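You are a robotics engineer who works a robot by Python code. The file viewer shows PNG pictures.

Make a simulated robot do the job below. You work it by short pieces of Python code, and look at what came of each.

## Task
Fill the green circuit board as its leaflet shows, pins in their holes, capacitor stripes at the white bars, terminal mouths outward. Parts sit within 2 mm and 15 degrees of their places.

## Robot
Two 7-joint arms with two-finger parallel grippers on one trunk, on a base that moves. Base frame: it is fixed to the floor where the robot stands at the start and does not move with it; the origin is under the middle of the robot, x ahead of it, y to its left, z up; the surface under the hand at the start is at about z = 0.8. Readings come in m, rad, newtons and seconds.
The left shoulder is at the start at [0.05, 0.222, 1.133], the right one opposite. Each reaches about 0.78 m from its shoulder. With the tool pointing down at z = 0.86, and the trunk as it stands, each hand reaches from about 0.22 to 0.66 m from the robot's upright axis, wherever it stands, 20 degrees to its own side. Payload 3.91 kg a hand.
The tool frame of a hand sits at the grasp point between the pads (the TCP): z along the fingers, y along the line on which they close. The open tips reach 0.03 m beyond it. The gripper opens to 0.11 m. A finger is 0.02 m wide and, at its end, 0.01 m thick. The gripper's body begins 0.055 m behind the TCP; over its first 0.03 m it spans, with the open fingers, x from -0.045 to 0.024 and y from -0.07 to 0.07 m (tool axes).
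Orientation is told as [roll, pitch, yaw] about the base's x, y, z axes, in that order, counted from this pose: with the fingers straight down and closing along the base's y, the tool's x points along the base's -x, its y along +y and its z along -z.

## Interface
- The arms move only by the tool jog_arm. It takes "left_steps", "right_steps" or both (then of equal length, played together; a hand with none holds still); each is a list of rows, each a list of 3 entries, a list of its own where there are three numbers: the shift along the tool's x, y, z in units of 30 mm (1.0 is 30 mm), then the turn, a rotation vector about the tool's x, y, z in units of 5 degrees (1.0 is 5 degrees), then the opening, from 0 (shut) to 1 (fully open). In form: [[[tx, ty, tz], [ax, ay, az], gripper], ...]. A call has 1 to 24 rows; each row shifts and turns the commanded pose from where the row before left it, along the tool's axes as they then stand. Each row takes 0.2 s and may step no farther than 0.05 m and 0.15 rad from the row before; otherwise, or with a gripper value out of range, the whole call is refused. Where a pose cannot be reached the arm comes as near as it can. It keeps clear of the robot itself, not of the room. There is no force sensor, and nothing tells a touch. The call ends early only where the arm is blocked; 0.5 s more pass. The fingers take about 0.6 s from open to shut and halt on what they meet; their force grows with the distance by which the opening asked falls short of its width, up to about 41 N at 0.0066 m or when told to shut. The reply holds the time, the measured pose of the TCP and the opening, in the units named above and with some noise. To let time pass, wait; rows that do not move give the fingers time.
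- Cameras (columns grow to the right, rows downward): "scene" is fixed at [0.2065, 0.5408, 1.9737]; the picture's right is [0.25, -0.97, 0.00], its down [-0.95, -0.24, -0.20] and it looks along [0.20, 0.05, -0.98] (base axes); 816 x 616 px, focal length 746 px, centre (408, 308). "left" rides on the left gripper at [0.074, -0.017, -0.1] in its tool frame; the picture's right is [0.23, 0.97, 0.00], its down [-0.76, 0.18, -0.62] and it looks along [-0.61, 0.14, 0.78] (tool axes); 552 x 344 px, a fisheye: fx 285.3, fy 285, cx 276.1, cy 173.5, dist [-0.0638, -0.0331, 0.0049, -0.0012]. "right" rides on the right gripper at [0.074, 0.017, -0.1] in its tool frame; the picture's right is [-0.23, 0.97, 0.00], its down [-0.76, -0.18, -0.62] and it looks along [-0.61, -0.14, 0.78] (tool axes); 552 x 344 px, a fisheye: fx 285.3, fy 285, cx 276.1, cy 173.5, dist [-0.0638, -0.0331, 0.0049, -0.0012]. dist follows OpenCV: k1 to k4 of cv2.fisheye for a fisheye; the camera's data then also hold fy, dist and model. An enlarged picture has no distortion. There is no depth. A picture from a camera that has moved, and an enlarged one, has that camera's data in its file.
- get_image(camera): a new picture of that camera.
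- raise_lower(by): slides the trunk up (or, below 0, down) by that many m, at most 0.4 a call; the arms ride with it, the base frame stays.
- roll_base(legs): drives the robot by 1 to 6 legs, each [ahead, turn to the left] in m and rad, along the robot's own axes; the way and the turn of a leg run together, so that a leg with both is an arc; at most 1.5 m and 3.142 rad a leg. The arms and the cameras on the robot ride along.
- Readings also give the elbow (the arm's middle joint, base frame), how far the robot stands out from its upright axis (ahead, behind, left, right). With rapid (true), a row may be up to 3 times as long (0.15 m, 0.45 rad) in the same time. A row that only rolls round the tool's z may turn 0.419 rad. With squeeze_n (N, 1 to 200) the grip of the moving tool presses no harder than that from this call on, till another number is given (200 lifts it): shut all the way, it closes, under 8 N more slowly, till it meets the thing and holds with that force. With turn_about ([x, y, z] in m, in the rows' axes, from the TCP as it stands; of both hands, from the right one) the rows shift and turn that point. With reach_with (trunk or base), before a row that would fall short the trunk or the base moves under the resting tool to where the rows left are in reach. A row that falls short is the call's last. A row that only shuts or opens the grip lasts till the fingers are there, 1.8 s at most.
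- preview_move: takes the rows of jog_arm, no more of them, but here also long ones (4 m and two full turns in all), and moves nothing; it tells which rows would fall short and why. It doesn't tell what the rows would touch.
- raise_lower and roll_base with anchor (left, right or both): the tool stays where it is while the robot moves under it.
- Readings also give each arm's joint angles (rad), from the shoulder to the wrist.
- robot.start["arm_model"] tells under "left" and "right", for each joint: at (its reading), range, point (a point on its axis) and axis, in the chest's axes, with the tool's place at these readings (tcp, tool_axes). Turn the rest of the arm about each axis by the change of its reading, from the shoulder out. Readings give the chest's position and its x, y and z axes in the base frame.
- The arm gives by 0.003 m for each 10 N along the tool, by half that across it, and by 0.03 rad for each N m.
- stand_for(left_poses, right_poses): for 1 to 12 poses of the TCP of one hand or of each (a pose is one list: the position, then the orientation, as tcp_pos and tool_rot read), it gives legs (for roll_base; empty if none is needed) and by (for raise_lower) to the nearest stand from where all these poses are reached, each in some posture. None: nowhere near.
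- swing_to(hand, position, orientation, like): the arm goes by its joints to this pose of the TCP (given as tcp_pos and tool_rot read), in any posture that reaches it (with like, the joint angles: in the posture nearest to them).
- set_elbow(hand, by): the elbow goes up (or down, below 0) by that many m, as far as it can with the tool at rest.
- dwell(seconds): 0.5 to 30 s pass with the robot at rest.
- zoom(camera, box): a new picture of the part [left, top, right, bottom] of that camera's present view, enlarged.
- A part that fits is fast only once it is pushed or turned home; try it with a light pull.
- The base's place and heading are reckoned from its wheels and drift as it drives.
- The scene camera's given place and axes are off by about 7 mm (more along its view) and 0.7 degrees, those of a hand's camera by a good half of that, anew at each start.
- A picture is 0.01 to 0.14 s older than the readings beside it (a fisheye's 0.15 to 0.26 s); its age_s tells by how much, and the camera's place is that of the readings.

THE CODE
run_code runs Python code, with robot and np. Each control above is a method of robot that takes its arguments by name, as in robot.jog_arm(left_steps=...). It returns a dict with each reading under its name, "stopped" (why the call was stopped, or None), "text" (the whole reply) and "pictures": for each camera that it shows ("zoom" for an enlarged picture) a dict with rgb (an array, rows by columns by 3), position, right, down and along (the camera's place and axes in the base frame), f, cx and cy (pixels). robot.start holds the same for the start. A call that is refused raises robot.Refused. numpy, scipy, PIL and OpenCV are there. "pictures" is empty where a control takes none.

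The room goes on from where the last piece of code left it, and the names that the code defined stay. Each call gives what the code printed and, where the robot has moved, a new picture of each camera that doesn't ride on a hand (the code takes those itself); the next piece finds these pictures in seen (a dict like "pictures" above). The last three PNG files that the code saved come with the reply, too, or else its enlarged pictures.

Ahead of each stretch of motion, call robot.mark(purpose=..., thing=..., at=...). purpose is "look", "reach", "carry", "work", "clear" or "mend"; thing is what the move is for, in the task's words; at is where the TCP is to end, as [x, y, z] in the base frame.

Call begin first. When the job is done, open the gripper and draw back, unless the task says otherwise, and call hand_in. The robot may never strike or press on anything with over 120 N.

Request:
begin()

```text
The code runs in /workdir/runs/start0.
clock: 0.0
left_tcp_pos: [0.2618, 0.381, 1.1091]
left_tool_rot: [0.0, -0.001, 0.001]
left_width: 0.1098
left_joint angles: [0.559, 2.03, -0.162, 2.157, 2.14, -1.696, 0.456]
left_elbow: [-0.0036, 0.4902, 1.2521]
right_tcp_pos: [0.4031, 0.0106, 1.1376]
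right_tool_rot: [0.0, -0.002, -0.001]
right_width: 0.1101
right_joint angles: [2.154, 0.182, -1.677, 1.445, 2.138, -1.649, 1.255]
right_elbow: [0.2972, -0.2577, 1.2952]
trunk travel left (down, up): [-0.375, 0.107]
robot x, y, heading: [0.0011, 0.0002, 0.001]
stands out: [0.448, 0.293, 0.563, 0.316]
chest position: [-0.0001, 0.0005, 1.1329]
chest axes: [[1.0, 0.0, 0.0], [0.0, 1.0, 0.0], [0.0, 0.0, 1.0]]
at 0 s; pictures: scene
```

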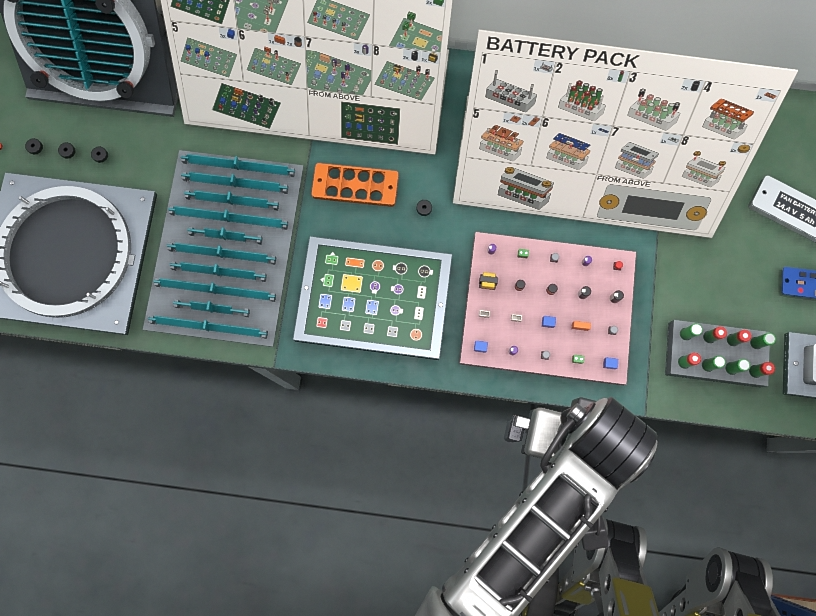

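```python
from PIL import Image
import cv2, os
print(robot.start.keys())
print({k:(v if k!='rgb' else v.shape) for k,v in robot.start['pictures']['scene'].items()})
def sv(name,p):
    Image.fromarray(p['rgb']).save(name)
z1=robot.zoom(camera='scene',box=[285,225,465,365]); 
print(z1['text'])
z2=robot.zoom(camera='scene',box=[450,220,650,395])
z3=robot.zoom(camera='scene',box=[150,0,460,160])
for i,z in enumerate([z1,z2,z3]):
    p=z['pictures']['zoom']; print({k:(v if k!='rgb' else v.shape) for k,v in p.items()}); sv(f'z{i}.png',p)
```

```text
dict_keys(['stopped', 'text', 'clock', 'left_tcp_pos', 'left_tool_rot', 'left_width', 'left_joint angles', 'left_elbow', 'right_tcp_pos', 'right_tool_rot', 'right_width', 'right_joint angles', 'right_elbow', 'trunk travel left (down, up)', 'robot x, y, heading', 'stands out', 'chest position', 'chest axes', 'pictures', 'arm_model'])
{'position': array([0.2065, 0.5408, 1.9737]), 'right': array([ 0.2499, -0.9683,  0.    ]), 'down': array([-0.9483, -0.2448, -0.2022]), 'along': array([ 0.1958,  0.0505, -0.9793]), 'f': 745.8, 'cx': 408.0, 'cy': 308.0, 'age_s': 0.12, 'rgb': (616, 816, 3)}
4.40 times; it has an f, cx and cy of its own
{'position': array([0.2065, 0.5408, 1.9737]), 'right': array([ 0.2499, -0.9683,  0.    ]), 'down': array([-0.9483, -0.2448, -0.2022]), 'along': array([ 0.1958,  0.0505, -0.9793]), 'f': 3281.3, 'cx': 553.2, 'cy': 365.2, 'age_s': 0.12, 'rgb': (616, 816, 3)}
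{'position': array([0.2065, 0.5408, 1.9737]), 'right': array([ 0.2499, -0.9683,  0.    ]), 'down': array([-0.9483, -0.2448, -0.2022]), 'along': array([ 0.1958,  0.0505, -0.9793]), 'f': 2625.0, 'cx': -91.8, 'cy': 309.8, 'age_s': 0.12, 'rgb': (616, 816, 3)}
{'position': array([0.2065, 0.5408, 1.9737]), 'right': array([ 0.2499, -0.9683,  0.    ]), 'down': array([-0.9483, -0.2448, -0.2022]), 'along': array([ 0.1958,  0.0505, -0.9793]), 'f': 1963.0, 'cx': 679.1, 'cy': 810.7, 'age_s': 0.12, 'rgb': (616, 816, 3)}
at 0 s; pictures: z0.png, z1.png, z2.png
```

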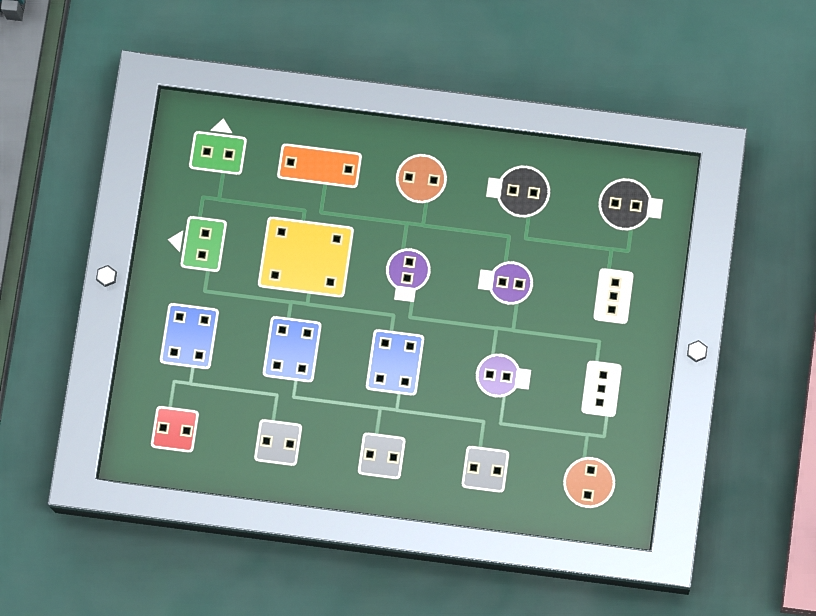

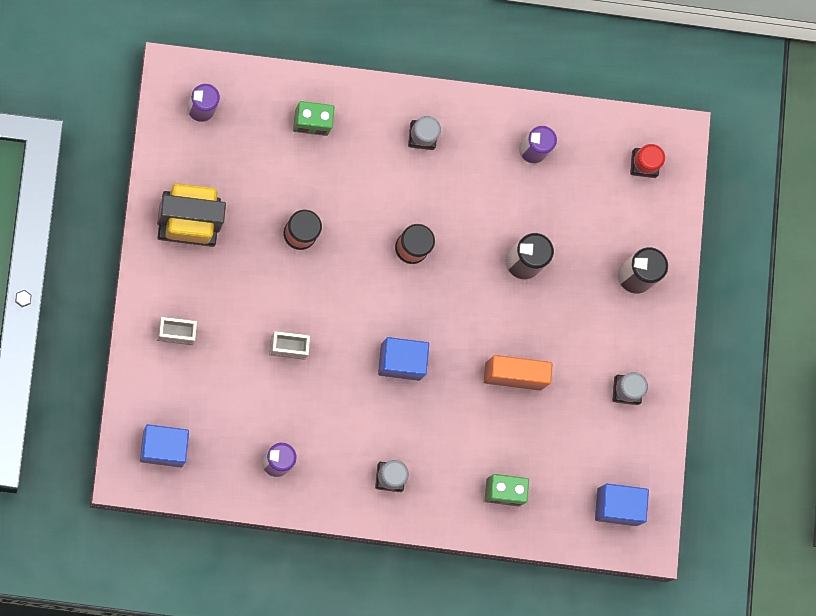

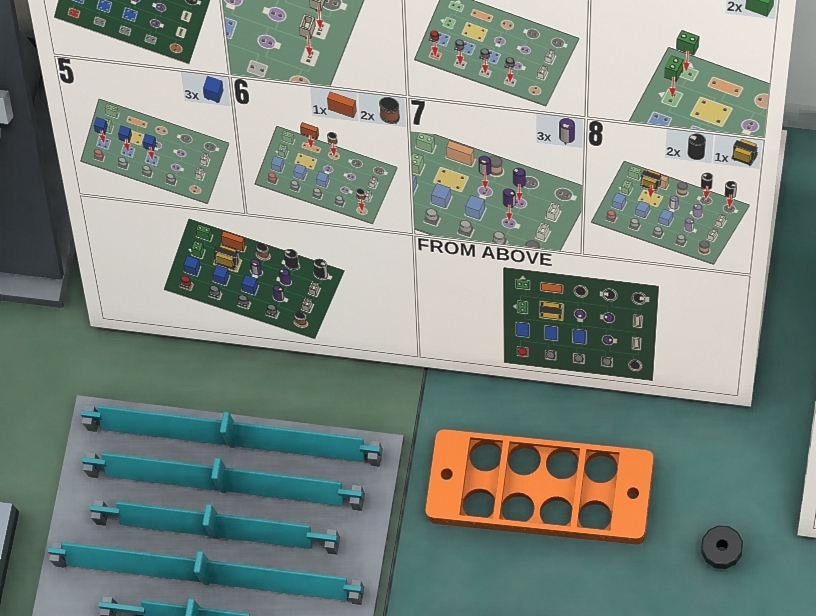

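```python
def Z(cam,box,name=None):
    p=robot.zoom(camera=cam,box=box)['pictures']['zoom']
    if name: sv(name,p)
    return p
Z('scene',[160,0,310,100],'a.png');Z('scene',[300,0,450,100],'b.png')
l=robot.get_image(camera='left');r=robot.get_image(camera='right')
print(l['text'])
pl=l['pictures']['left'];pr=r['pictures']['right']
print({k:(v if k!='rgb' else v.shape) for k,v in pl.items()})
Image.fromarray(np.vstack([pl['rgb'],pr['rgb']])).save('c.png')
print(robot.start['arm_model'])
```

```text
taken
{'position': array([0.1892, 0.3646, 1.2104]), 'right': array([-2.266e-01,  9.740e-01, -4.000e-04]), 'down': array([0.762 , 0.1775, 0.6229]), 'along': array([ 0.6067,  0.1408, -0.7823]), 'f': 285.3, 'cx': 276.1, 'cy': 173.5, 'fy': 285.0, 'dist': array([-0.0638, -0.0331,  0.0049, -0.0012]), 'model': 'fisheye', 'age_s': 0.22, 'rgb': (344, 552, 3)}
{'left': {'at': [0.55816, 2.02982, -0.16266, 2.15653, 2.13942, -1.69629, 0.45483], 'range': [[-1.15192, 2.96706], [-0.40143, 2.56563], [-2.56563, 2.56563], [0.03491, 2.51327], [-2.86234, 2.86234], [-2.00713, 2.00713], [-3.00197, 3.00197]], 'point': [[0.05, 0.1578, 0.0], [0.05, 0.2222, 0.0], [0.029, 0.3023, 0.0336], [-0.0016, 0.4905, 0.1199], [0.0868, 0.466, 0.1421], [0.2613, 0.3807, 0.1666], [0.2613, 0.3807, 0.1116]], 'axis': [[0.0, -1.0, 0.0], [0.8483, 0.0, 0.5296], [0.2347, -0.8965, -0.3759], [0.3312, 0.4373, -0.8361], [-0.8913, 0.4358, -0.1251], [-0.4393, -0.8984, 0.0002], [0.0001, 0.0002, 1.0]], 'slides': [False, False, False, False, False, False, False], 'tcp': [0.2613, 0.3806, -0.0234], 'tool_axes': [[-1.0, -0.0001, 0.0001], [-0.0001, 1.0, -0.0002], [-0.0001, -0.0002, -1.0]]}, 'right': {'at': [2.15409, 0.18221, -1.67744, 1.44583, 2.13855, -1.64864, 1.25524], 'range': [[-1.15192, 2.96706], [-0.40143, 2.56563], [-2.56563, 2.56563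], [0.03491, 2.51327], [-2.86234, 2.86234], [-2.00713, 2.00713], [-3.00197, 3.00197]], 'point': [[0.05, -0.1578, 0.0], [0.05, -0.2222, 0.0], [0.1233, -0.2384, 0.0484], [0.2985, -0.2566, 0.1614], [0.3428, -0.1753, 0.1793], [0.4034, 0.0103, 0.1946], [0.4034, 0.0103, 0.1396]], 'axis': [[0.0, -1.0, 0.0], [0.5507, 0.0, -0.8347], [0.8209, -0.1812, 0.5416], [-0.5315, 0.1046, 0.8406], [0.3097, 0.9476, 0.0779], [0.9505, -0.3107, 0.0], [0.0, 0.0002, -1.0]], 'slides': [False, False, False, False, False, False, False], 'tcp': [0.4035, 0.0103, 0.0046], 'tool_axes': [[-1.0, 0.0003, 0.0], [0.0003, 1.0, 0.0002], [0.0, 0.0002, -1.0]]}}
at 0 s; pictures: a.png, b.png, c.png
```

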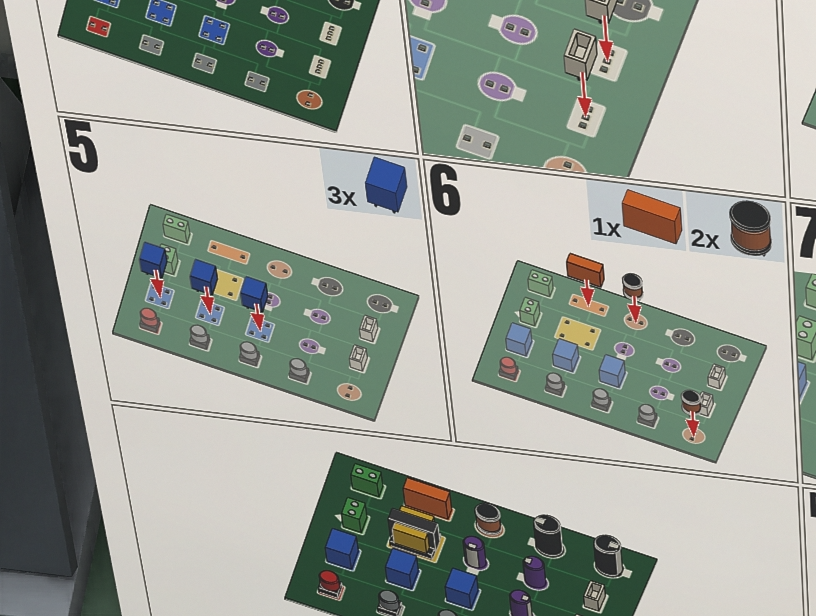

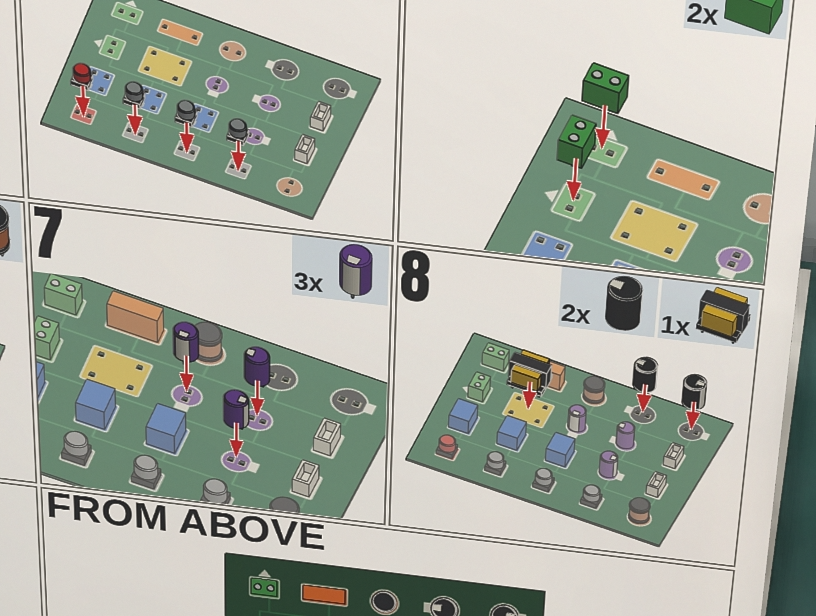

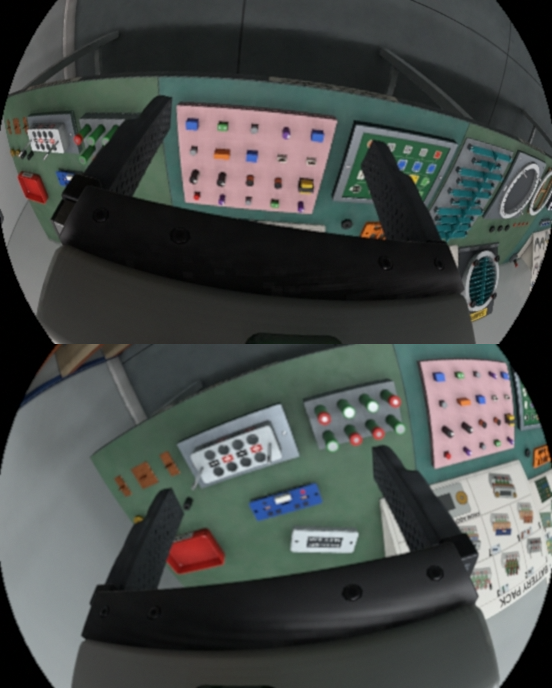

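```python
Z('scene',[465,230,565,305],'a.png');Z('scene',[460,300,560,375],'b.png');Z('scene',[320,85,420,160],'c.png')
```

```text
at 0 s; pictures: a.png, b.png, c.png
```

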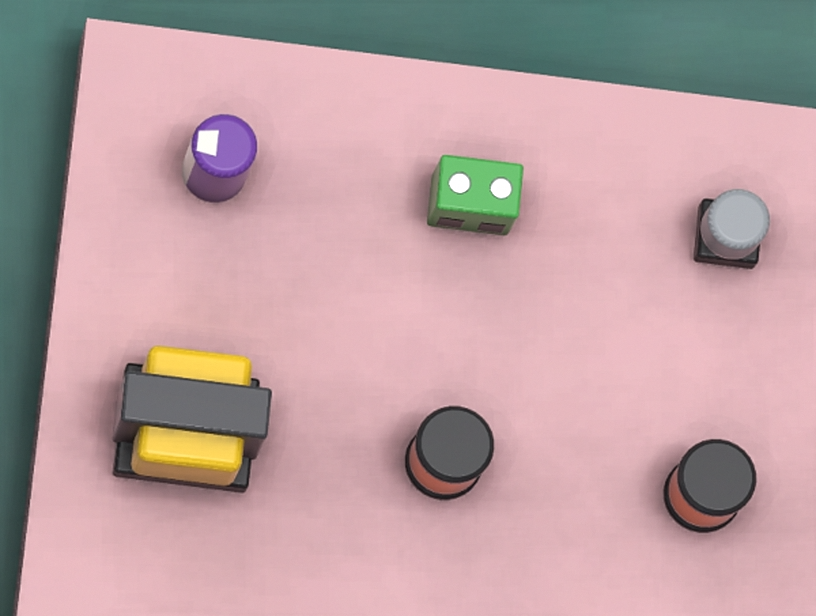

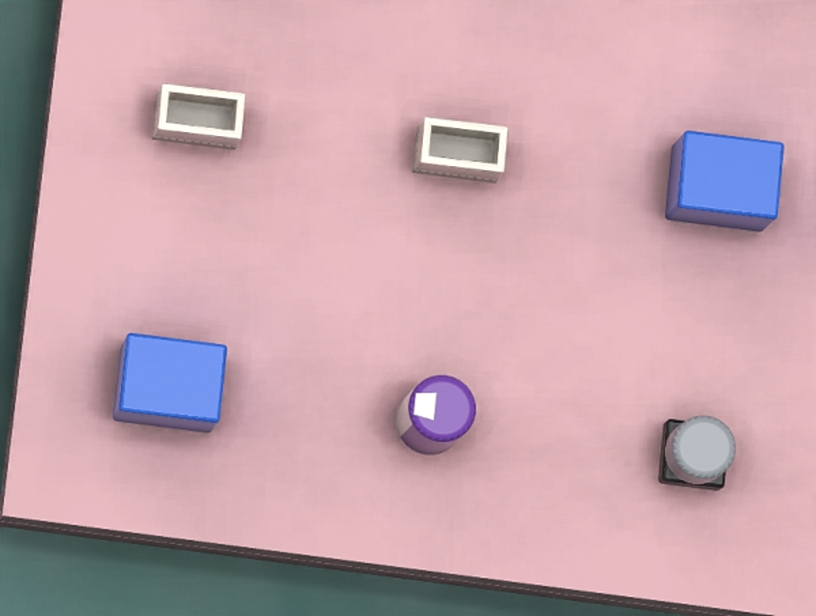

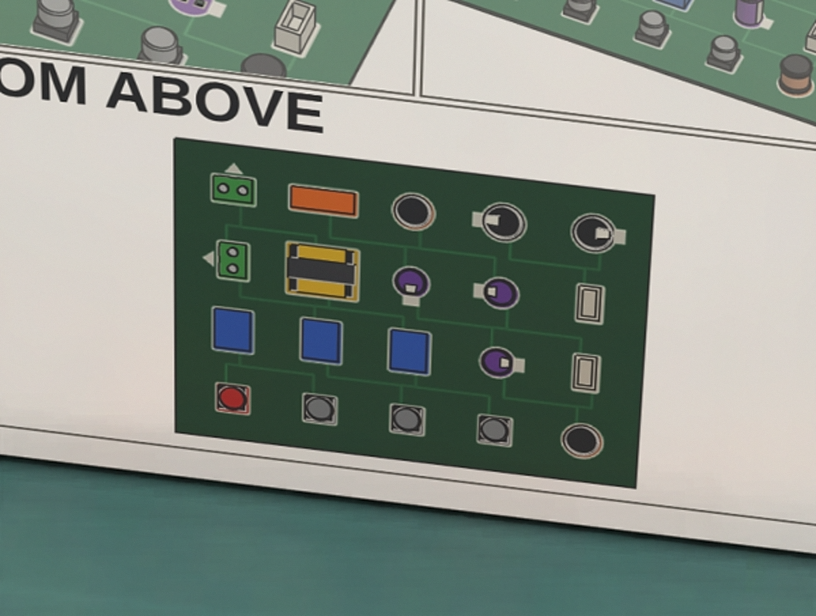

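```python
Z('scene',[545,240,645,315],'a.png');Z('scene',[540,305,640,380],'b.png');Z('scene',[200,70,300,145],'c.png')
```

```text
at 0 s; pictures: a.png, b.png, c.png
```

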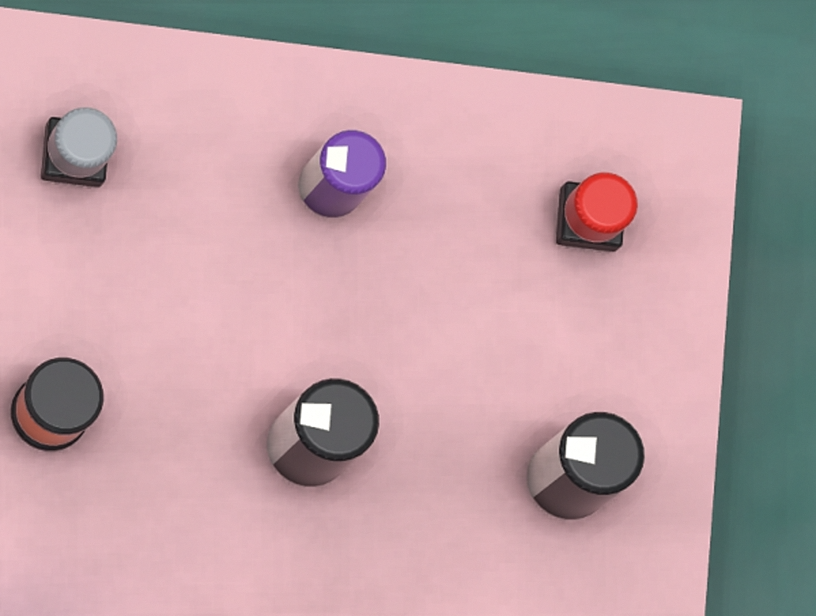

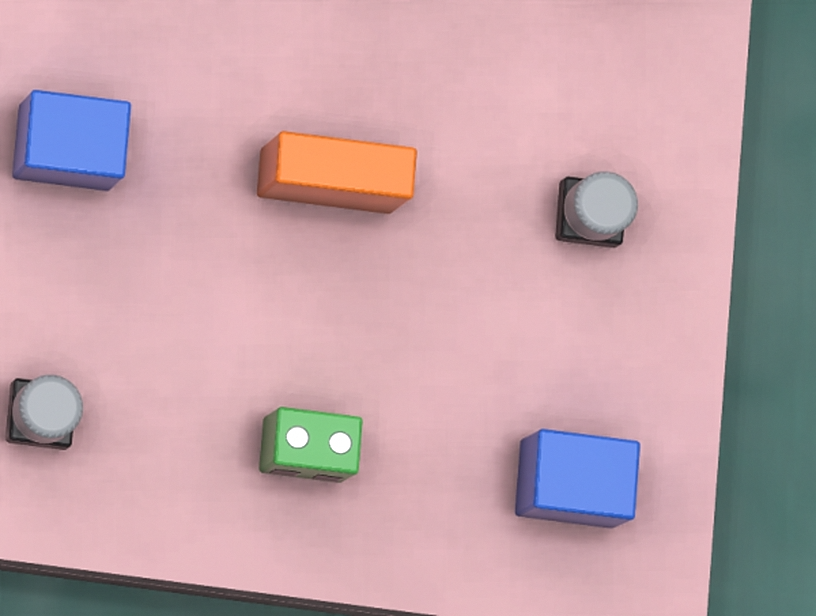

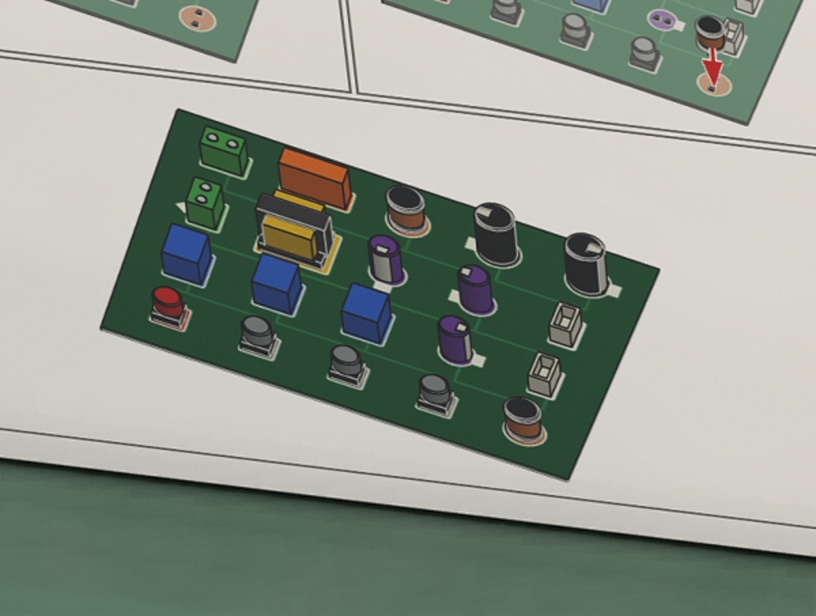

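```python
def ray(p,u,v):
    if p.get('model')=='fisheye':
        K=np.array([[p['f'],0,p['cx']],[0,p['fy'],p['cy']],[0,0,1]])
        xy=cv2.fisheye.undistortPoints(np.array([[[u,v]]],float),K,np.array(p['dist'],float)).ravel()
    else: xy=((u-p['cx'])/p['f'],(v-p['cy'])/p['f'])
    d=np.array(p['along'])+xy[0]*np.array(p['right'])+xy[1]*np.array(p['down'])
    return d/np.linalg.norm(d)
def bp(p,u,v,z):
    d=ray(p,u,v);o=np.array(p['position']);return o+d*(z-o[2])/d[2]
np.set_printoptions(precision=4,suppress=True,linewidth=150)
zb=z1['pictures']['zoom'];zf=z2['pictures']['zoom']
print('board corners');
for uv in [(160,86),(700,154),(651,550),(97,479)]: print(bp(zb,*uv,0.81))
print('foam')
for uv in [(146,43),(710,113),(677,578),(92,503)]: print(bp(zf,*uv,0.81))
S=robot.start['pictures']['scene']
print('table edge')
for uv in [(10,332),(290,371),(640,415),(810,438)]: print(bp(S,*uv,0.80))
print('leaflets')
for uv in [(185,124),(435,153),(454,203),(713,237)]: print(bp(S,*uv,0.80))
Z('scene',[300,240,380,300],'a.png');Z('scene',[370,250,450,310],'b.png');Z('scene',[300,285,380,345],'c.png')
```

```text
board corners
[0.5047 0.7674 0.81  ]
[0.5293 0.5684 0.81  ]
[0.3825 0.55   0.81  ]
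[0.3577 0.7492 0.81  ]
foam
[0.5886 0.5258 0.81  ]
[0.6208 0.2669 0.81  ]
[0.4068 0.2404 0.81  ]
[0.3745 0.4995 0.81  ]
table edge
[0.2445 1.2068 0.8   ]
[0.2962 0.7564 0.8   ]
[0.3665 0.2081 0.8   ]
[ 0.3976 -0.054   0.8   ]
leaflets
[0.6549 1.0465 0.8   ]
[0.7098 0.6239 0.8   ]
[0.632 0.572 0.8  ]
[0.6812 0.1469 0.8   ]
at 0 s; pictures: a.png, b.png, c.png
```

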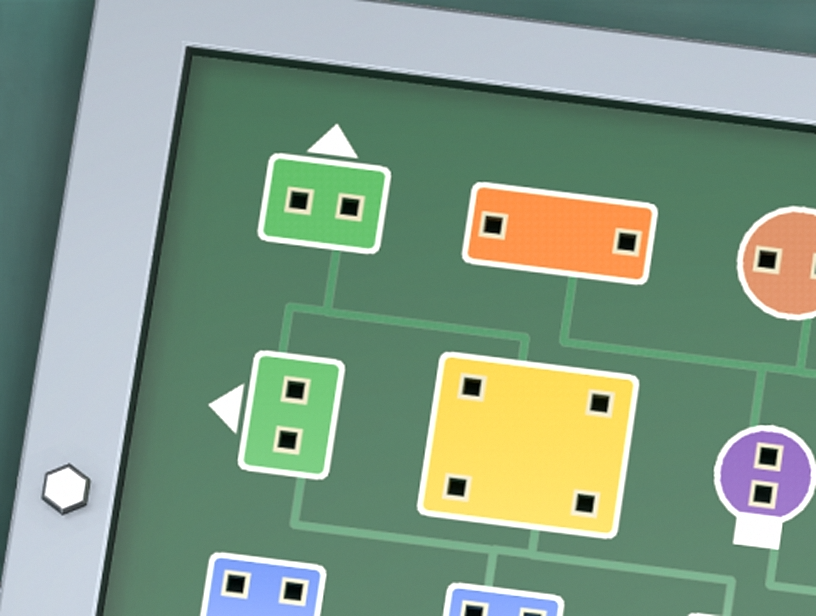

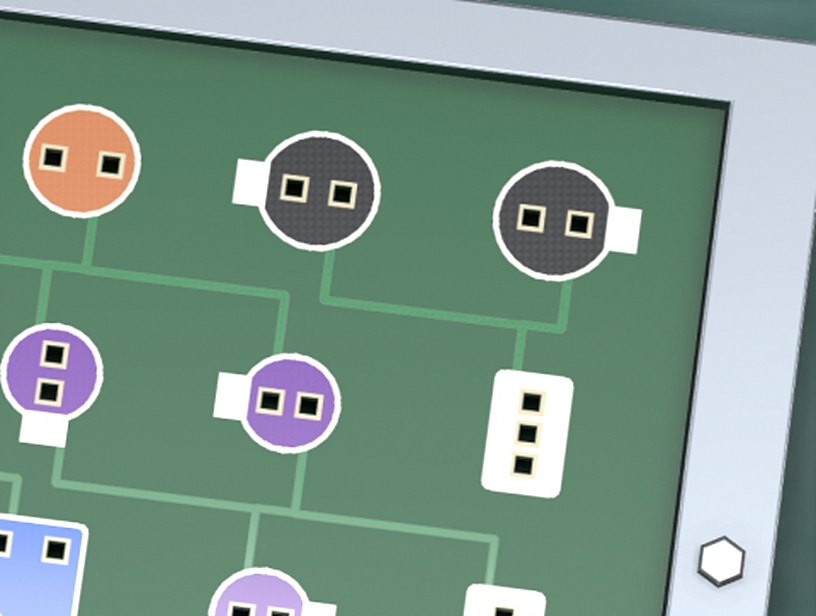

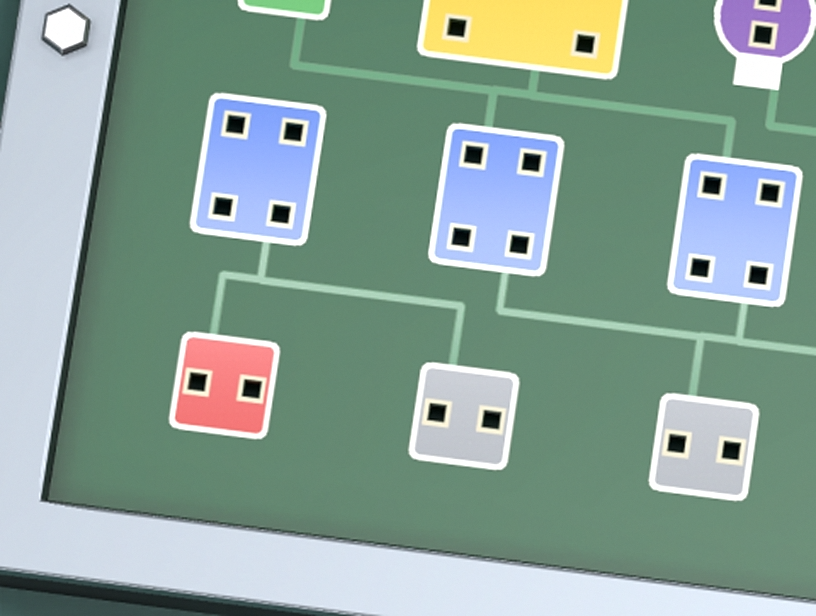

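```python
import time
Z('scene',[420,380,816,616],'a.png')
pa=Z('left',[60,0,500,140],'b.png'); print({k:(v if k!='rgb' else v.shape) for k,v in pa.items()})
pb=Z('right',[0,0,400,160],'c.png')
for uv in [(250,367),(298,376),(298,389),(768,438),(768,449)]: print(bp(S,*uv,0.0),bp(S,*uv,0.7))
t0=time.time()
for i in range(6):
    l=robot.get_image(camera='left'); p=l['pictures']['left']; print(p['position'],p['along'],p['right'],l.keys())
print(time.time()-t0)
```

```text
{'position': array([0.1892, 0.3646, 1.2104]), 'right': array([-0.2266,  0.974 , -0.0004]), 'down': array([0.762 , 0.1775, 0.6229]), 'along': array([ 0.6067,  0.1408, -0.7823]), 'f': 149.3, 'cx': 231.7, 'cy': 320.0, 'age_s': 0.22, 'rgb': (552, 552, 3)}
[0.341  1.0093 0.    ] [0.2933 0.8432 0.7   ]
[0.3499 0.8791 0.    ] [0.299  0.7591 0.7   ]
[0.3168 0.8695 0.    ] [0.2777 0.7529 0.7   ]
[ 0.5005 -0.3533  0.    ] [ 0.3962 -0.0362  0.7   ]
[ 0.4725 -0.3576  0.    ] [ 0.3782 -0.039   0.7   ]
[0.1892 0.3646 1.2104] [ 0.6067  0.1408 -0.7823] [-0.2266  0.974  -0.0004] dict_keys(['stopped', 'text', 'taken', 'pictures'])
[0.1892 0.3646 1.2104] [ 0.6067  0.1408 -0.7823] [-0.2266  0.974  -0.0004] dict_keys(['stopped', 'text', 'taken', 'pictures'])
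[0.1892 0.3646 1.2104] [ 0.6067  0.1408 -0.7823] [-0.2266  0.974  -0.0004] dict_keys(['stopped', 'text', 'taken', 'pictures'])
[0.1892 0.3646 1.2104] [ 0.6067  0.1408 -0.7823] [-0.2266  0.974  -0.0004] dict_keys(['stopped', 'text', 'taken', 'pictures'])
[0.1892 0.3646 1.2104] [ 0.6067  0.1408 -0.7823] [-0.2266  0.974  -0.0004] dict_keys(['stopped', 'text', 'taken', 'pictures'])
[0.1892 0.3646 1.2104] [ 0.6067  0.1408 -0.7823] [-0.2266  0.974  -0.0004] dict_keys(['stopped', 'text', 'taken', 'pictures'])
4.90101432800293
at 0 s; pictures: a.png, b.png, c.png
```

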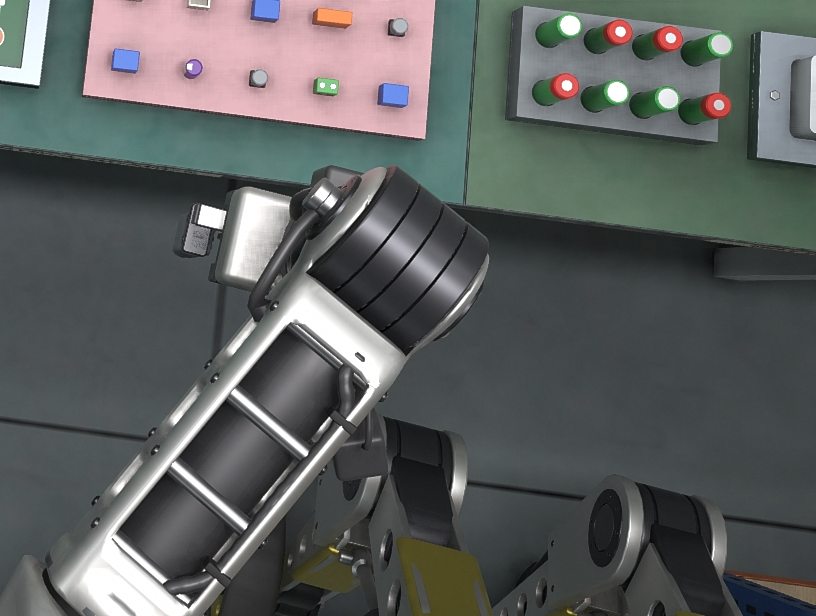

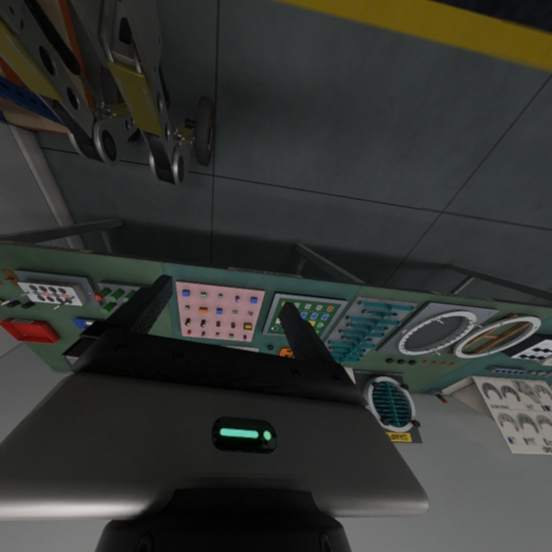

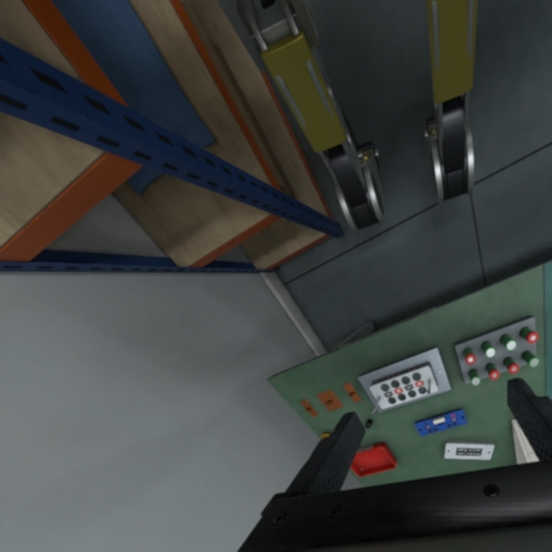

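```python
print({k:(v if k!='rgb' else v.shape) for k,v in pb.items()})
print('rack foot',bp(pb,340,233,0),bp(pb,270,268,0), bp(pb,265,270,0))
print('leg r',bp(pb,372,325,0), bp(pa,120,222,0),bp(pa,296,246,0),bp(pa,450,266,0))
print('wheel',bp(pa,205,165,0.1),bp(pa,205,98,0.1))
def tri(obs):
    A=np.zeros((3,3));b=np.zeros(3)
    for p,u,v in obs:
        d=ray(p,u,v);M=np.eye(3)-np.outer(d,d);A+=M;b+=M@np.array(p['position'])
    return np.linalg.solve(A,b)
print('knees',tri([(pa,170,182),(pb,455,198)]),tri([(pa,100,160),(pb,365,226)]))
for z in [0.0,0.05,0.1]: print(bp(pb,340,233,z))
from scipy.spatial.transform import Rotation as Rot
from scipy.optimize import least_squares
AM=robot.start['arm_model']
def fk(side,q):
    m=AM[side];R=np.eye(3);t=np.zeros(3);pts=[]
    for i in range(7):
        a=np.array(m['axis'][i]);a=a/np.linalg.norm(a);p=np.array(m['point'][i])
        pts.append(R@p+t)
        Ri=Rot.from_rotvec(a*(q[i]-m['at'][i])).as_matrix()
        t=R@(p-Ri@p)+t;R=R@Ri
    return R@np.array(m['tcp'])+t,R@np.array(m['tool_axes']).T,pts
R0=np.diag([-1.,1,-1])
def Rtool(rpy): return Rot.from_euler('xyz',rpy).as_matrix()@R0
print(fk('left',robot.start['left_joint angles'])[:2])
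# wide pictures
Z('left',[0,0,552,344],'a.png');Z('right',[0,0,552,344],'b.png')
```

```text
{'position': array([0.3305, 0.0273, 1.239 ]), 'right': array([0.2273, 0.9738, 0.0015]), 'down': array([ 0.7615, -0.1787,  0.623 ]), 'along': array([ 0.607 , -0.1406, -0.7822]), 'f': 202.3, 'cx': 433.7, 'cy': 433.7, 'age_s': 0.22, 'rgb': (552, 552, 3)}
rack foot [ 0.1061 -0.3391  0.    ] [ 0.1383 -0.7218  0.    ] [ 0.1392 -0.7503  0.    ]
leg r [ 0.473  -0.3515  0.    ] [ 0.4698 -0.3514  0.    ] [0.335  0.8885 0.    ] [0.1889 2.1664 0.    ]
wheel [0.0774 0.1955 0.1   ] [-0.1266  0.1714  0.1   ]
knees [0.1893 0.1185 0.4224] [ 0.1831 -0.1415  0.4035]
[ 0.1061 -0.3391  0.    ]
[ 0.1151 -0.3244  0.05  ]
[ 0.1242 -0.3096  0.1   ]
(array([ 0.2613,  0.3804, -0.0231]), array([[-1.    , -0.0007,  0.0011],
       [-0.0007,  1.    , -0.0004],
       [-0.0011, -0.0004, -1.    ]]))
at 0 s; pictures: a.png, b.png
```

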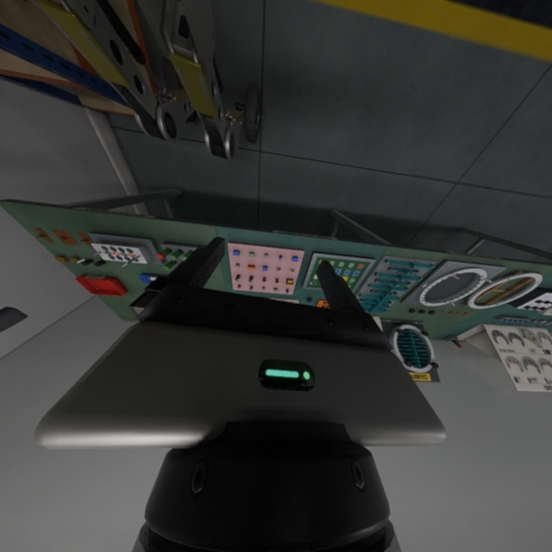

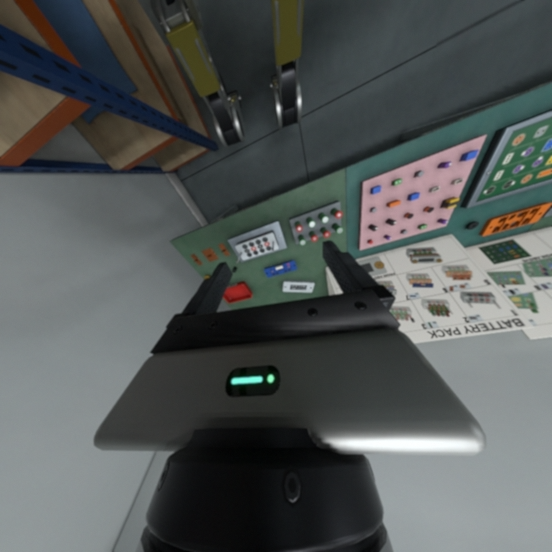

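```python
import pickle
from scipy import ndimage as ndi
boxes_b=[[300,238,436,341],[318,255,454,358],[292,250,428,353]]
SB=[Z('scene',b) for b in boxes_b]
boxes_f=[[465,228,601,331],[510,235,646,338],[458,285,594,388],[505,288,641,391]]
SF=[Z('scene',b) for b in boxes_f]
def holes_in(p,amin,amax,thr=45):
    g=p['rgb'].astype(float).max(2)
    lab,n=ndi.label(g<thr);out=[]
    for i,s in enumerate(ndi.find_objects(lab)):
        m=lab[s]==i+1;a=m.sum();h,w=m.shape
        if not(amin<a<amax) or a<0.55*h*w or max(h,w)>1.6*min(h,w): continue
        y0,y1,x0,x1=s[0].start-3,s[0].stop+3,s[1].start-3,s[1].stop+3
        if y0<0 or x0<0 or y1>g.shape[0] or x1>g.shape[1]: continue
        gg=g[y0:y1,x0:x1];mm=ndi.binary_dilation(lab[y0:y1,x0:x1]==i+1,iterations=2)
        wt=np.clip((150-gg)/110,0,1)*mm
        yy,xx=np.mgrid[y0:y1,x0:x1]
        out.append(((wt*xx).sum()/wt.sum(),(wt*yy).sum()/wt.sum(),wt.sum()))
    return np.array(out)
th0=np.arctan2(0.1229,0.9924)
def nt(P,th=None):
    th=th0 if th is None else th
    P=np.asarray(P);c,s=np.cos(th),np.sin(th)
    return np.stack([c*P[...,0]+s*P[...,1],-s*P[...,0]+c*P[...,1]],-1)
for p in SB[:2]:
    H=holes_in(p,50,220);W=np.array([bp(p,u+.5,v+.5,0.81) for u,v,a in H]);q=nt(W)*1000
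    o=np.lexsort((-q[:,1].round(0),-(q[:,0]/34+.7).astype(int)))
    print(len(H),np.sqrt(np.median(H[:,2]))/p['f']*1190)
    print(np.round(q[o],2).tolist())
```

```text
50 2.4236114952988164
[[572.7, 678.65], [572.69, 670.5], [572.68, 647.57], [572.69, 626.18], [572.68, 603.75], [572.69, 594.61], [572.67, 565.31], [572.68, 557.67], [572.66, 527.62], [572.66, 519.98], [542.09, 674.57], [533.94, 674.56], [546.17, 647.06], [529.85, 647.06], [546.15, 626.7], [529.85, 626.69], [541.06, 599.2], [534.94, 599.2], [537.99, 564.55], [537.99, 558.45], [543.07, 523.81], [537.96, 523.8], [532.88, 523.83], [509.98, 679.13], [496.73, 679.14], [509.98, 669.98], [496.72, 669.97], [509.96, 641.46], [496.72, 641.46], [509.96, 632.3], [496.71, 632.3], [509.96, 603.78], [496.71, 603.78], [509.95, 594.62], [496.7, 594.62], [503.32, 564.57], [503.32, 558.46], [508.39, 523.83], [503.28, 523.82], [498.2, 523.84], [468.7, 678.82], [468.69, 670.26], [468.68, 641.15], [468.67, 632.57], [468.66, 603.47], [468.66, 594.92], [468.65, 565.79], [468.65, 557.22], [473.22, 523.85], [464.05, 523.85]]
50 2.422877037206596
[[572.71, 678.65], [572.71, 670.52], [572.71, 647.59], [572.7, 626.2], [572.7, 603.8], [572.7, 594.62], [572.69, 565.33], [572.69, 557.69], [572.69, 527.63], [572.69, 520.0], [542.11, 674.58], [533.95, 674.57], [546.19, 647.06], [529.87, 647.07], [546.17, 626.71], [529.87, 626.71], [541.07, 599.21], [534.96, 599.21], [538.01, 564.57], [538.0, 558.46], [543.08, 523.82], [537.99, 523.83], [532.89, 523.83], [509.99, 679.16], [496.75, 679.15], [509.99, 669.99], [496.74, 669.98], [509.98, 641.47], [496.74, 641.48], [509.98, 632.31], [496.73, 632.31], [509.97, 603.78], [496.72, 603.8], [509.97, 594.63], [496.72, 594.63], [503.33, 564.59], [503.32, 558.47], [508.4, 523.84], [503.31, 523.84], [498.22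, 523.85], [468.71, 678.84], [468.7, 670.26], [468.69, 641.16], [468.69, 632.6], [468.68, 603.49], [468.68, 594.95], [468.66, 565.83], [468.66, 557.25], [473.25, 523.86], [464.07, 523.86]]
at 0 s; pictures: 033_zoom.png, 034_zoom.png, 035_zoom.png
```

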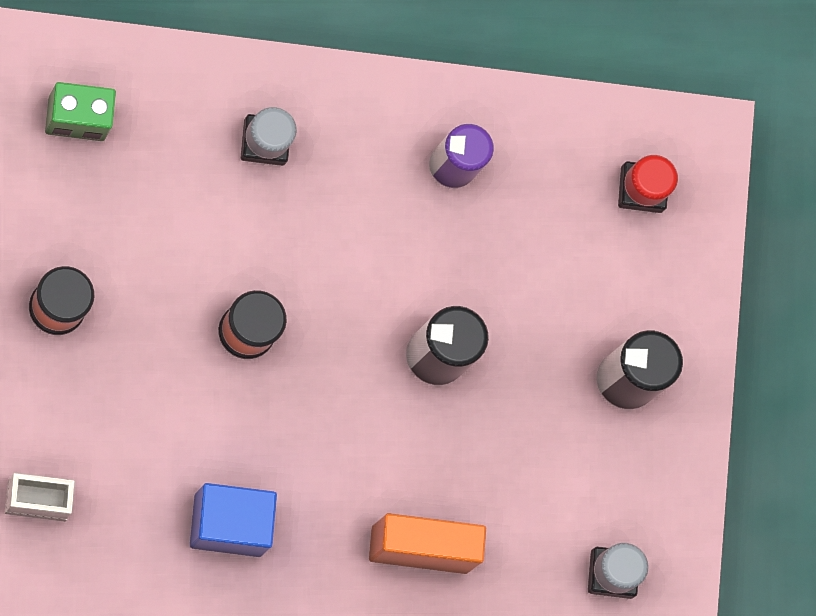

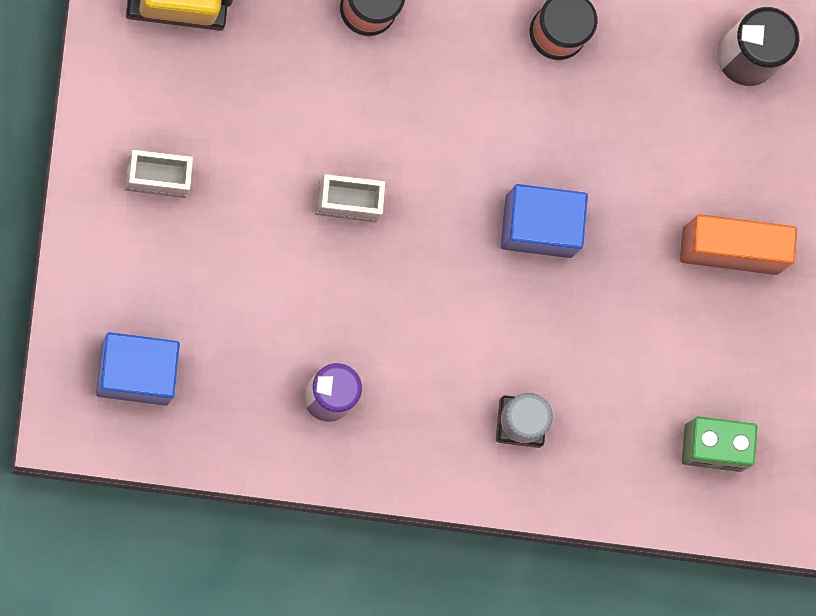

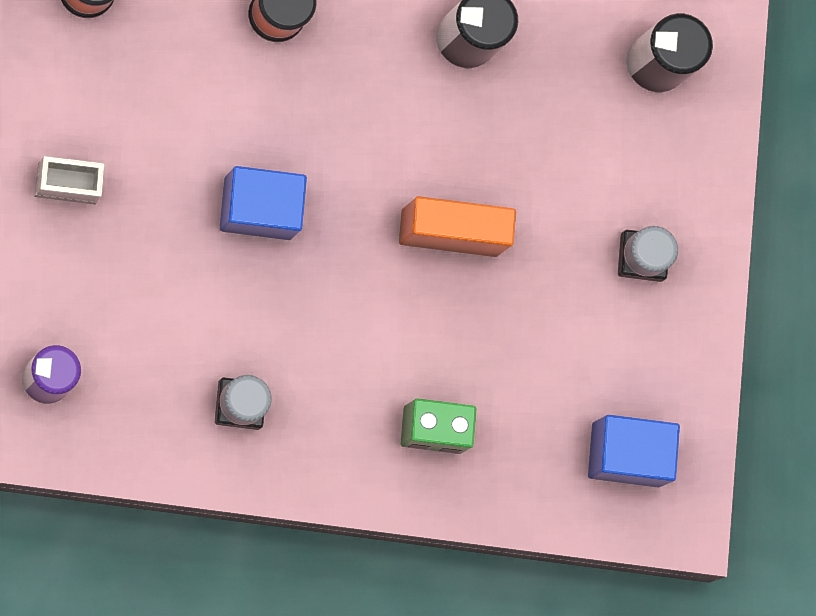

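```python
# board model in mm, board frame: a = away from robot, b = to the left; origin at centre
def slot(r,c): return np.array([51-34*r,74-37*c],float)
def pins2(d,ax): return [(0,d/2),(0,-d/2)] if ax=='b' else [(d/2,0),(-d/2,0)]
def pins4(da,db): return [(da/2,db/2),(da/2,-db/2),(-da/2,db/2),(-da/2,-db/2)]
PAT={(0,0):pins2(8,'b'),(0,1):pins2(21,'b'),(0,2):pins2(9,'b'),(0,3):pins2(7.5,'b'),(0,4):pins2(7.5,'b'),
(1,0):pins2(8,'a'),(1,1):pins4(16,20),(1,2):pins2(6,'a'),(1,3):pins2(6,'b'),(1,4):[(5,0),(0,0),(-5,0)],
(2,0):pins4(13,9),(2,1):pins4(13,9),(2,2):pins4(13,9),(2,3):pins2(6,'b'),(2,4):[(5,0),(0,0),(-5,0)],
(3,0):pins2(8.4,'b'),(3,1):pins2(8.4,'b'),(3,2):pins2(8.4,'b'),(3,3):pins2(8.4,'b'),(3,4):pins2(9,'a')}
HOLES=np.array([[*(slot(*k)+np.array(p)),0] for k,v in PAT.items() for p in v])/1000
HKEY=[k for k,v in PAT.items() for p in v]
def Rz(a): return Rot.from_euler('z',a).as_matrix()
def camR(p):
    M=np.array([p['right'],p['down'],p['along']],float).T
    U,_,Vt=np.linalg.svd(M);return U@Vt
def proj(p,P,Rc=None,pc=None):
    Rc=camR(p) if Rc is None else Rc; pc=np.array(p['position']) if pc is None else pc
    X=(np.atleast_2d(P)-pc)@Rc
    if p.get('model')=='fisheye':
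        r=np.hypot(X[:,0],X[:,1]);th=np.arctan2(r,X[:,2]);k=p['dist']
        td=th*(1+k[0]*th**2+k[1]*th**4+k[2]*th**6+k[3]*th**8)/np.maximum(r,1e-12)
        return np.c_[p['f']*X[:,0]*td+p['cx'],p['fy']*X[:,1]*td+p['cy']]
    return np.c_[p['f']*X[:,0]/X[:,2]+p['cx'],p['f']*X[:,1]/X[:,2]+p['cy']]
p=SB[0];H=holes_in(p,50,220)[:,:2]+.5
c0=bp(p,*H.mean(0),0.8315)-Rz(th0)@HOLES.mean(0)
uv=proj(p,HOLES@Rz(th0).T+c0);idx=np.array([np.argmin(((H-x)**2).sum(1)) for x in uv])
f=lambda x:(proj(p,HOLES@Rot.from_euler('xyz',x[3:]).as_matrix().T+x[:3])-H[idx]).ravel()
s=least_squares(f,np.r_[c0,0,0,th0]);print(s.x,np.abs(s.fun).max(),s.fun.std(),nt(s.x[:3]))
B_scene=s.x.copy()
def ik(side,P,R,q0):
    rg=np.array(AM[side]['range'])
    def f(q):
        p,Rq,pts=fk(side,q);return np.r_[(p-P)*10,Rot.from_matrix(Rq@R.T).as_rotvec(),0.01*(q-q0)]
    s=least_squares(f,np.clip(q0,rg[:,0]+.01,rg[:,1]-.01),bounds=(rg[:,0],rg[:,1]));return s.x,np.abs(s.fun[:6]).max()
q0=np.array(robot.start['right_joint angles'])
for n_,t_ in [(0.465,0.523),(0.567,0.671),(0.465,0.671),(0.455,0.42),(0.61,0.22),(0.455,0.22)]:
    for yaw in (-np.pi/2,np.pi/2):
        q,e=ik('right',np.array([n_-0.11,t_-0.62,0.865-1.133]),Rtool([0,0,yaw]),q0);print(n_,t_,round(yaw,1),q.round(2),round(e,4),fk('right',q)[2][3].round(2))
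def sim(legs):
    x=np.zeros(3)
    for d,a in legs:
        for i in range(200):
            x[2]+=a/400;x[:2]+=d/200*np.array([np.cos(x[2]),np.sin(x[2])]);x[2]+=a/400
        print(x,nt(x[:2]),np.degrees(x[2]-th0))
legs=[[0.19,1.745],[0.47,0],[0.04,-1.622]];sim(legs)
```

```text
[ 0.4388  0.6565  0.8311 -0.0011 -0.0055  0.1227] 0.0899831071378685 0.025776239306903797 [0.5161 0.5976]
0.465 0.523 -1.6 [ 1.33  0.62 -1.58  2.05  1.33 -1.53  3.  ] 0.0006 [ 0.3  -0.38 -0.06]
0.465 0.523 1.6 [ 1.76  0.53 -2.06  2.05  1.54 -1.15 -0.08] 0.0001 [ 0.31 -0.36  0.04]
0.567 0.671 -1.6 [ 1.76 -0.08 -2.13  1.26  1.97 -1.1   2.76] 0.0002 [ 0.34 -0.18  0.05]
0.567 0.671 1.6 [ 1.62 -0.01 -1.92  1.26  1.73 -1.25 -0.34] 0.0002 [ 0.35 -0.2   0.01]
0.465 0.671 -1.6 [ 2.07 -0.2  -2.34  1.7   2.16 -0.75  3.  ] 0.0004 [ 0.31 -0.15  0.13]
0.465 0.671 1.6 [ 1.69  0.05 -1.95  1.7   1.65 -1.19  0.04] 0.0001 [ 0.35 -0.22  0.03]
0.455 0.42 -1.6 [ 1.73  0.93 -2.05  2.18  1.44 -1.23  2.82] 0.0003 [ 0.24 -0.45  0.02]
0.455 0.42 1.6 [ 1.83  0.89 -2.17  2.18  1.48 -1.15 -0.31] 0.0002 [ 0.25 -0.44  0.04]
0.61 0.22 -1.6 [ 1.75  0.95 -2.14  1.3   1.8  -1.2   1.85] 0.0001 [ 0.24 -0.45  0.02]
0.61 0.22 1.6 [ 1.67  0.98 -2.    1.3   1.72 -1.25 -1.28] 0.0003 [ 0.23 -0.46  0.01]
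0.455 0.22 -1.6 [ 1.79  1.49 -2.07  1.99  1.47 -1.3   2.08] 0.0002 [ 0.09 -0.52 -0.  ]
0.455 0.22 1.6 [ 1.81  1.49 -2.09  1.99  1.47 -1.3  -1.06] 0.0002 [ 0.09 -0.52  0.  ]
[0.1072 0.1278 1.745 ] [0.1221 0.1136] 92.92150148694674
[0.0258 0.5906 1.745 ] [0.0982 0.583 ] 92.92150148694674
[0.047  0.6194 0.123 ] [0.1228 0.6089] -0.012252883272085322
at 0 s; pictures: none, as the robot has not moved
```

```python
legs=[[0.19,1.745],[0.51,0],[0.035,-1.622]];sim(legs)
robot.mark(purpose='reach',thing='white socket',at=[0.44,0.71,1.138])
r=robot.roll_base(legs=legs);print(r['text']);print(r['stopped'],list(r['pictures'].keys()))
LAST=r
pr=robot.get_image(camera='right')['pictures']['right'];pl=robot.get_image(camera='left')['pictures']['left']
Image.fromarray(np.vstack([pl['rgb'],pr['rgb']])).save('c.png')
```

```text
[0.1072 0.1278 1.745 ] [0.1221 0.1136] 92.92150148694674
[0.0188 0.63   1.745 ] [0.0961 0.6229] 92.92150148694674
[0.0374 0.6552 0.123 ] [0.1177 0.6456] -0.012252883272085322
clock: 11.2
left_tcp_pos: [0.2314, 1.0916, 1.1093]
left_tool_rot: [0.001, 0.0, 0.171]
left_width: 0.1098
left_joint angles: [0.56, 2.03, -0.162, 2.159, 2.14, -1.696, 0.457]
left_elbow: [-0.0461, 1.1545, 1.2541]
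right_tcp_pos: [0.4358, 0.7507, 1.1377]
right_tool_rot: [-0.001, 0.001, 0.171]
right_width: 0.1101
right_joint angles: [2.152, 0.183, -1.676, 1.445, 2.136, -1.651, 1.255]
right_elbow: [0.3779, 0.469, 1.2925]
trunk travel left (down, up): [-0.375, 0.107]
robot x, y, heading: [0.037, 0.6712, 0.171]
stands out: [0.449, 0.293, 0.563, 0.316]
chest position: [0.0386, 0.6728, 1.1329]
chest axes: [[0.9854, 0.17, 0.0002], [-0.17, 0.9854, -0.0001], [-0.0002, 0.0001, 1.0]]
cut short: leg 1
None []
at 11 s; pictures: scene, c.png
```

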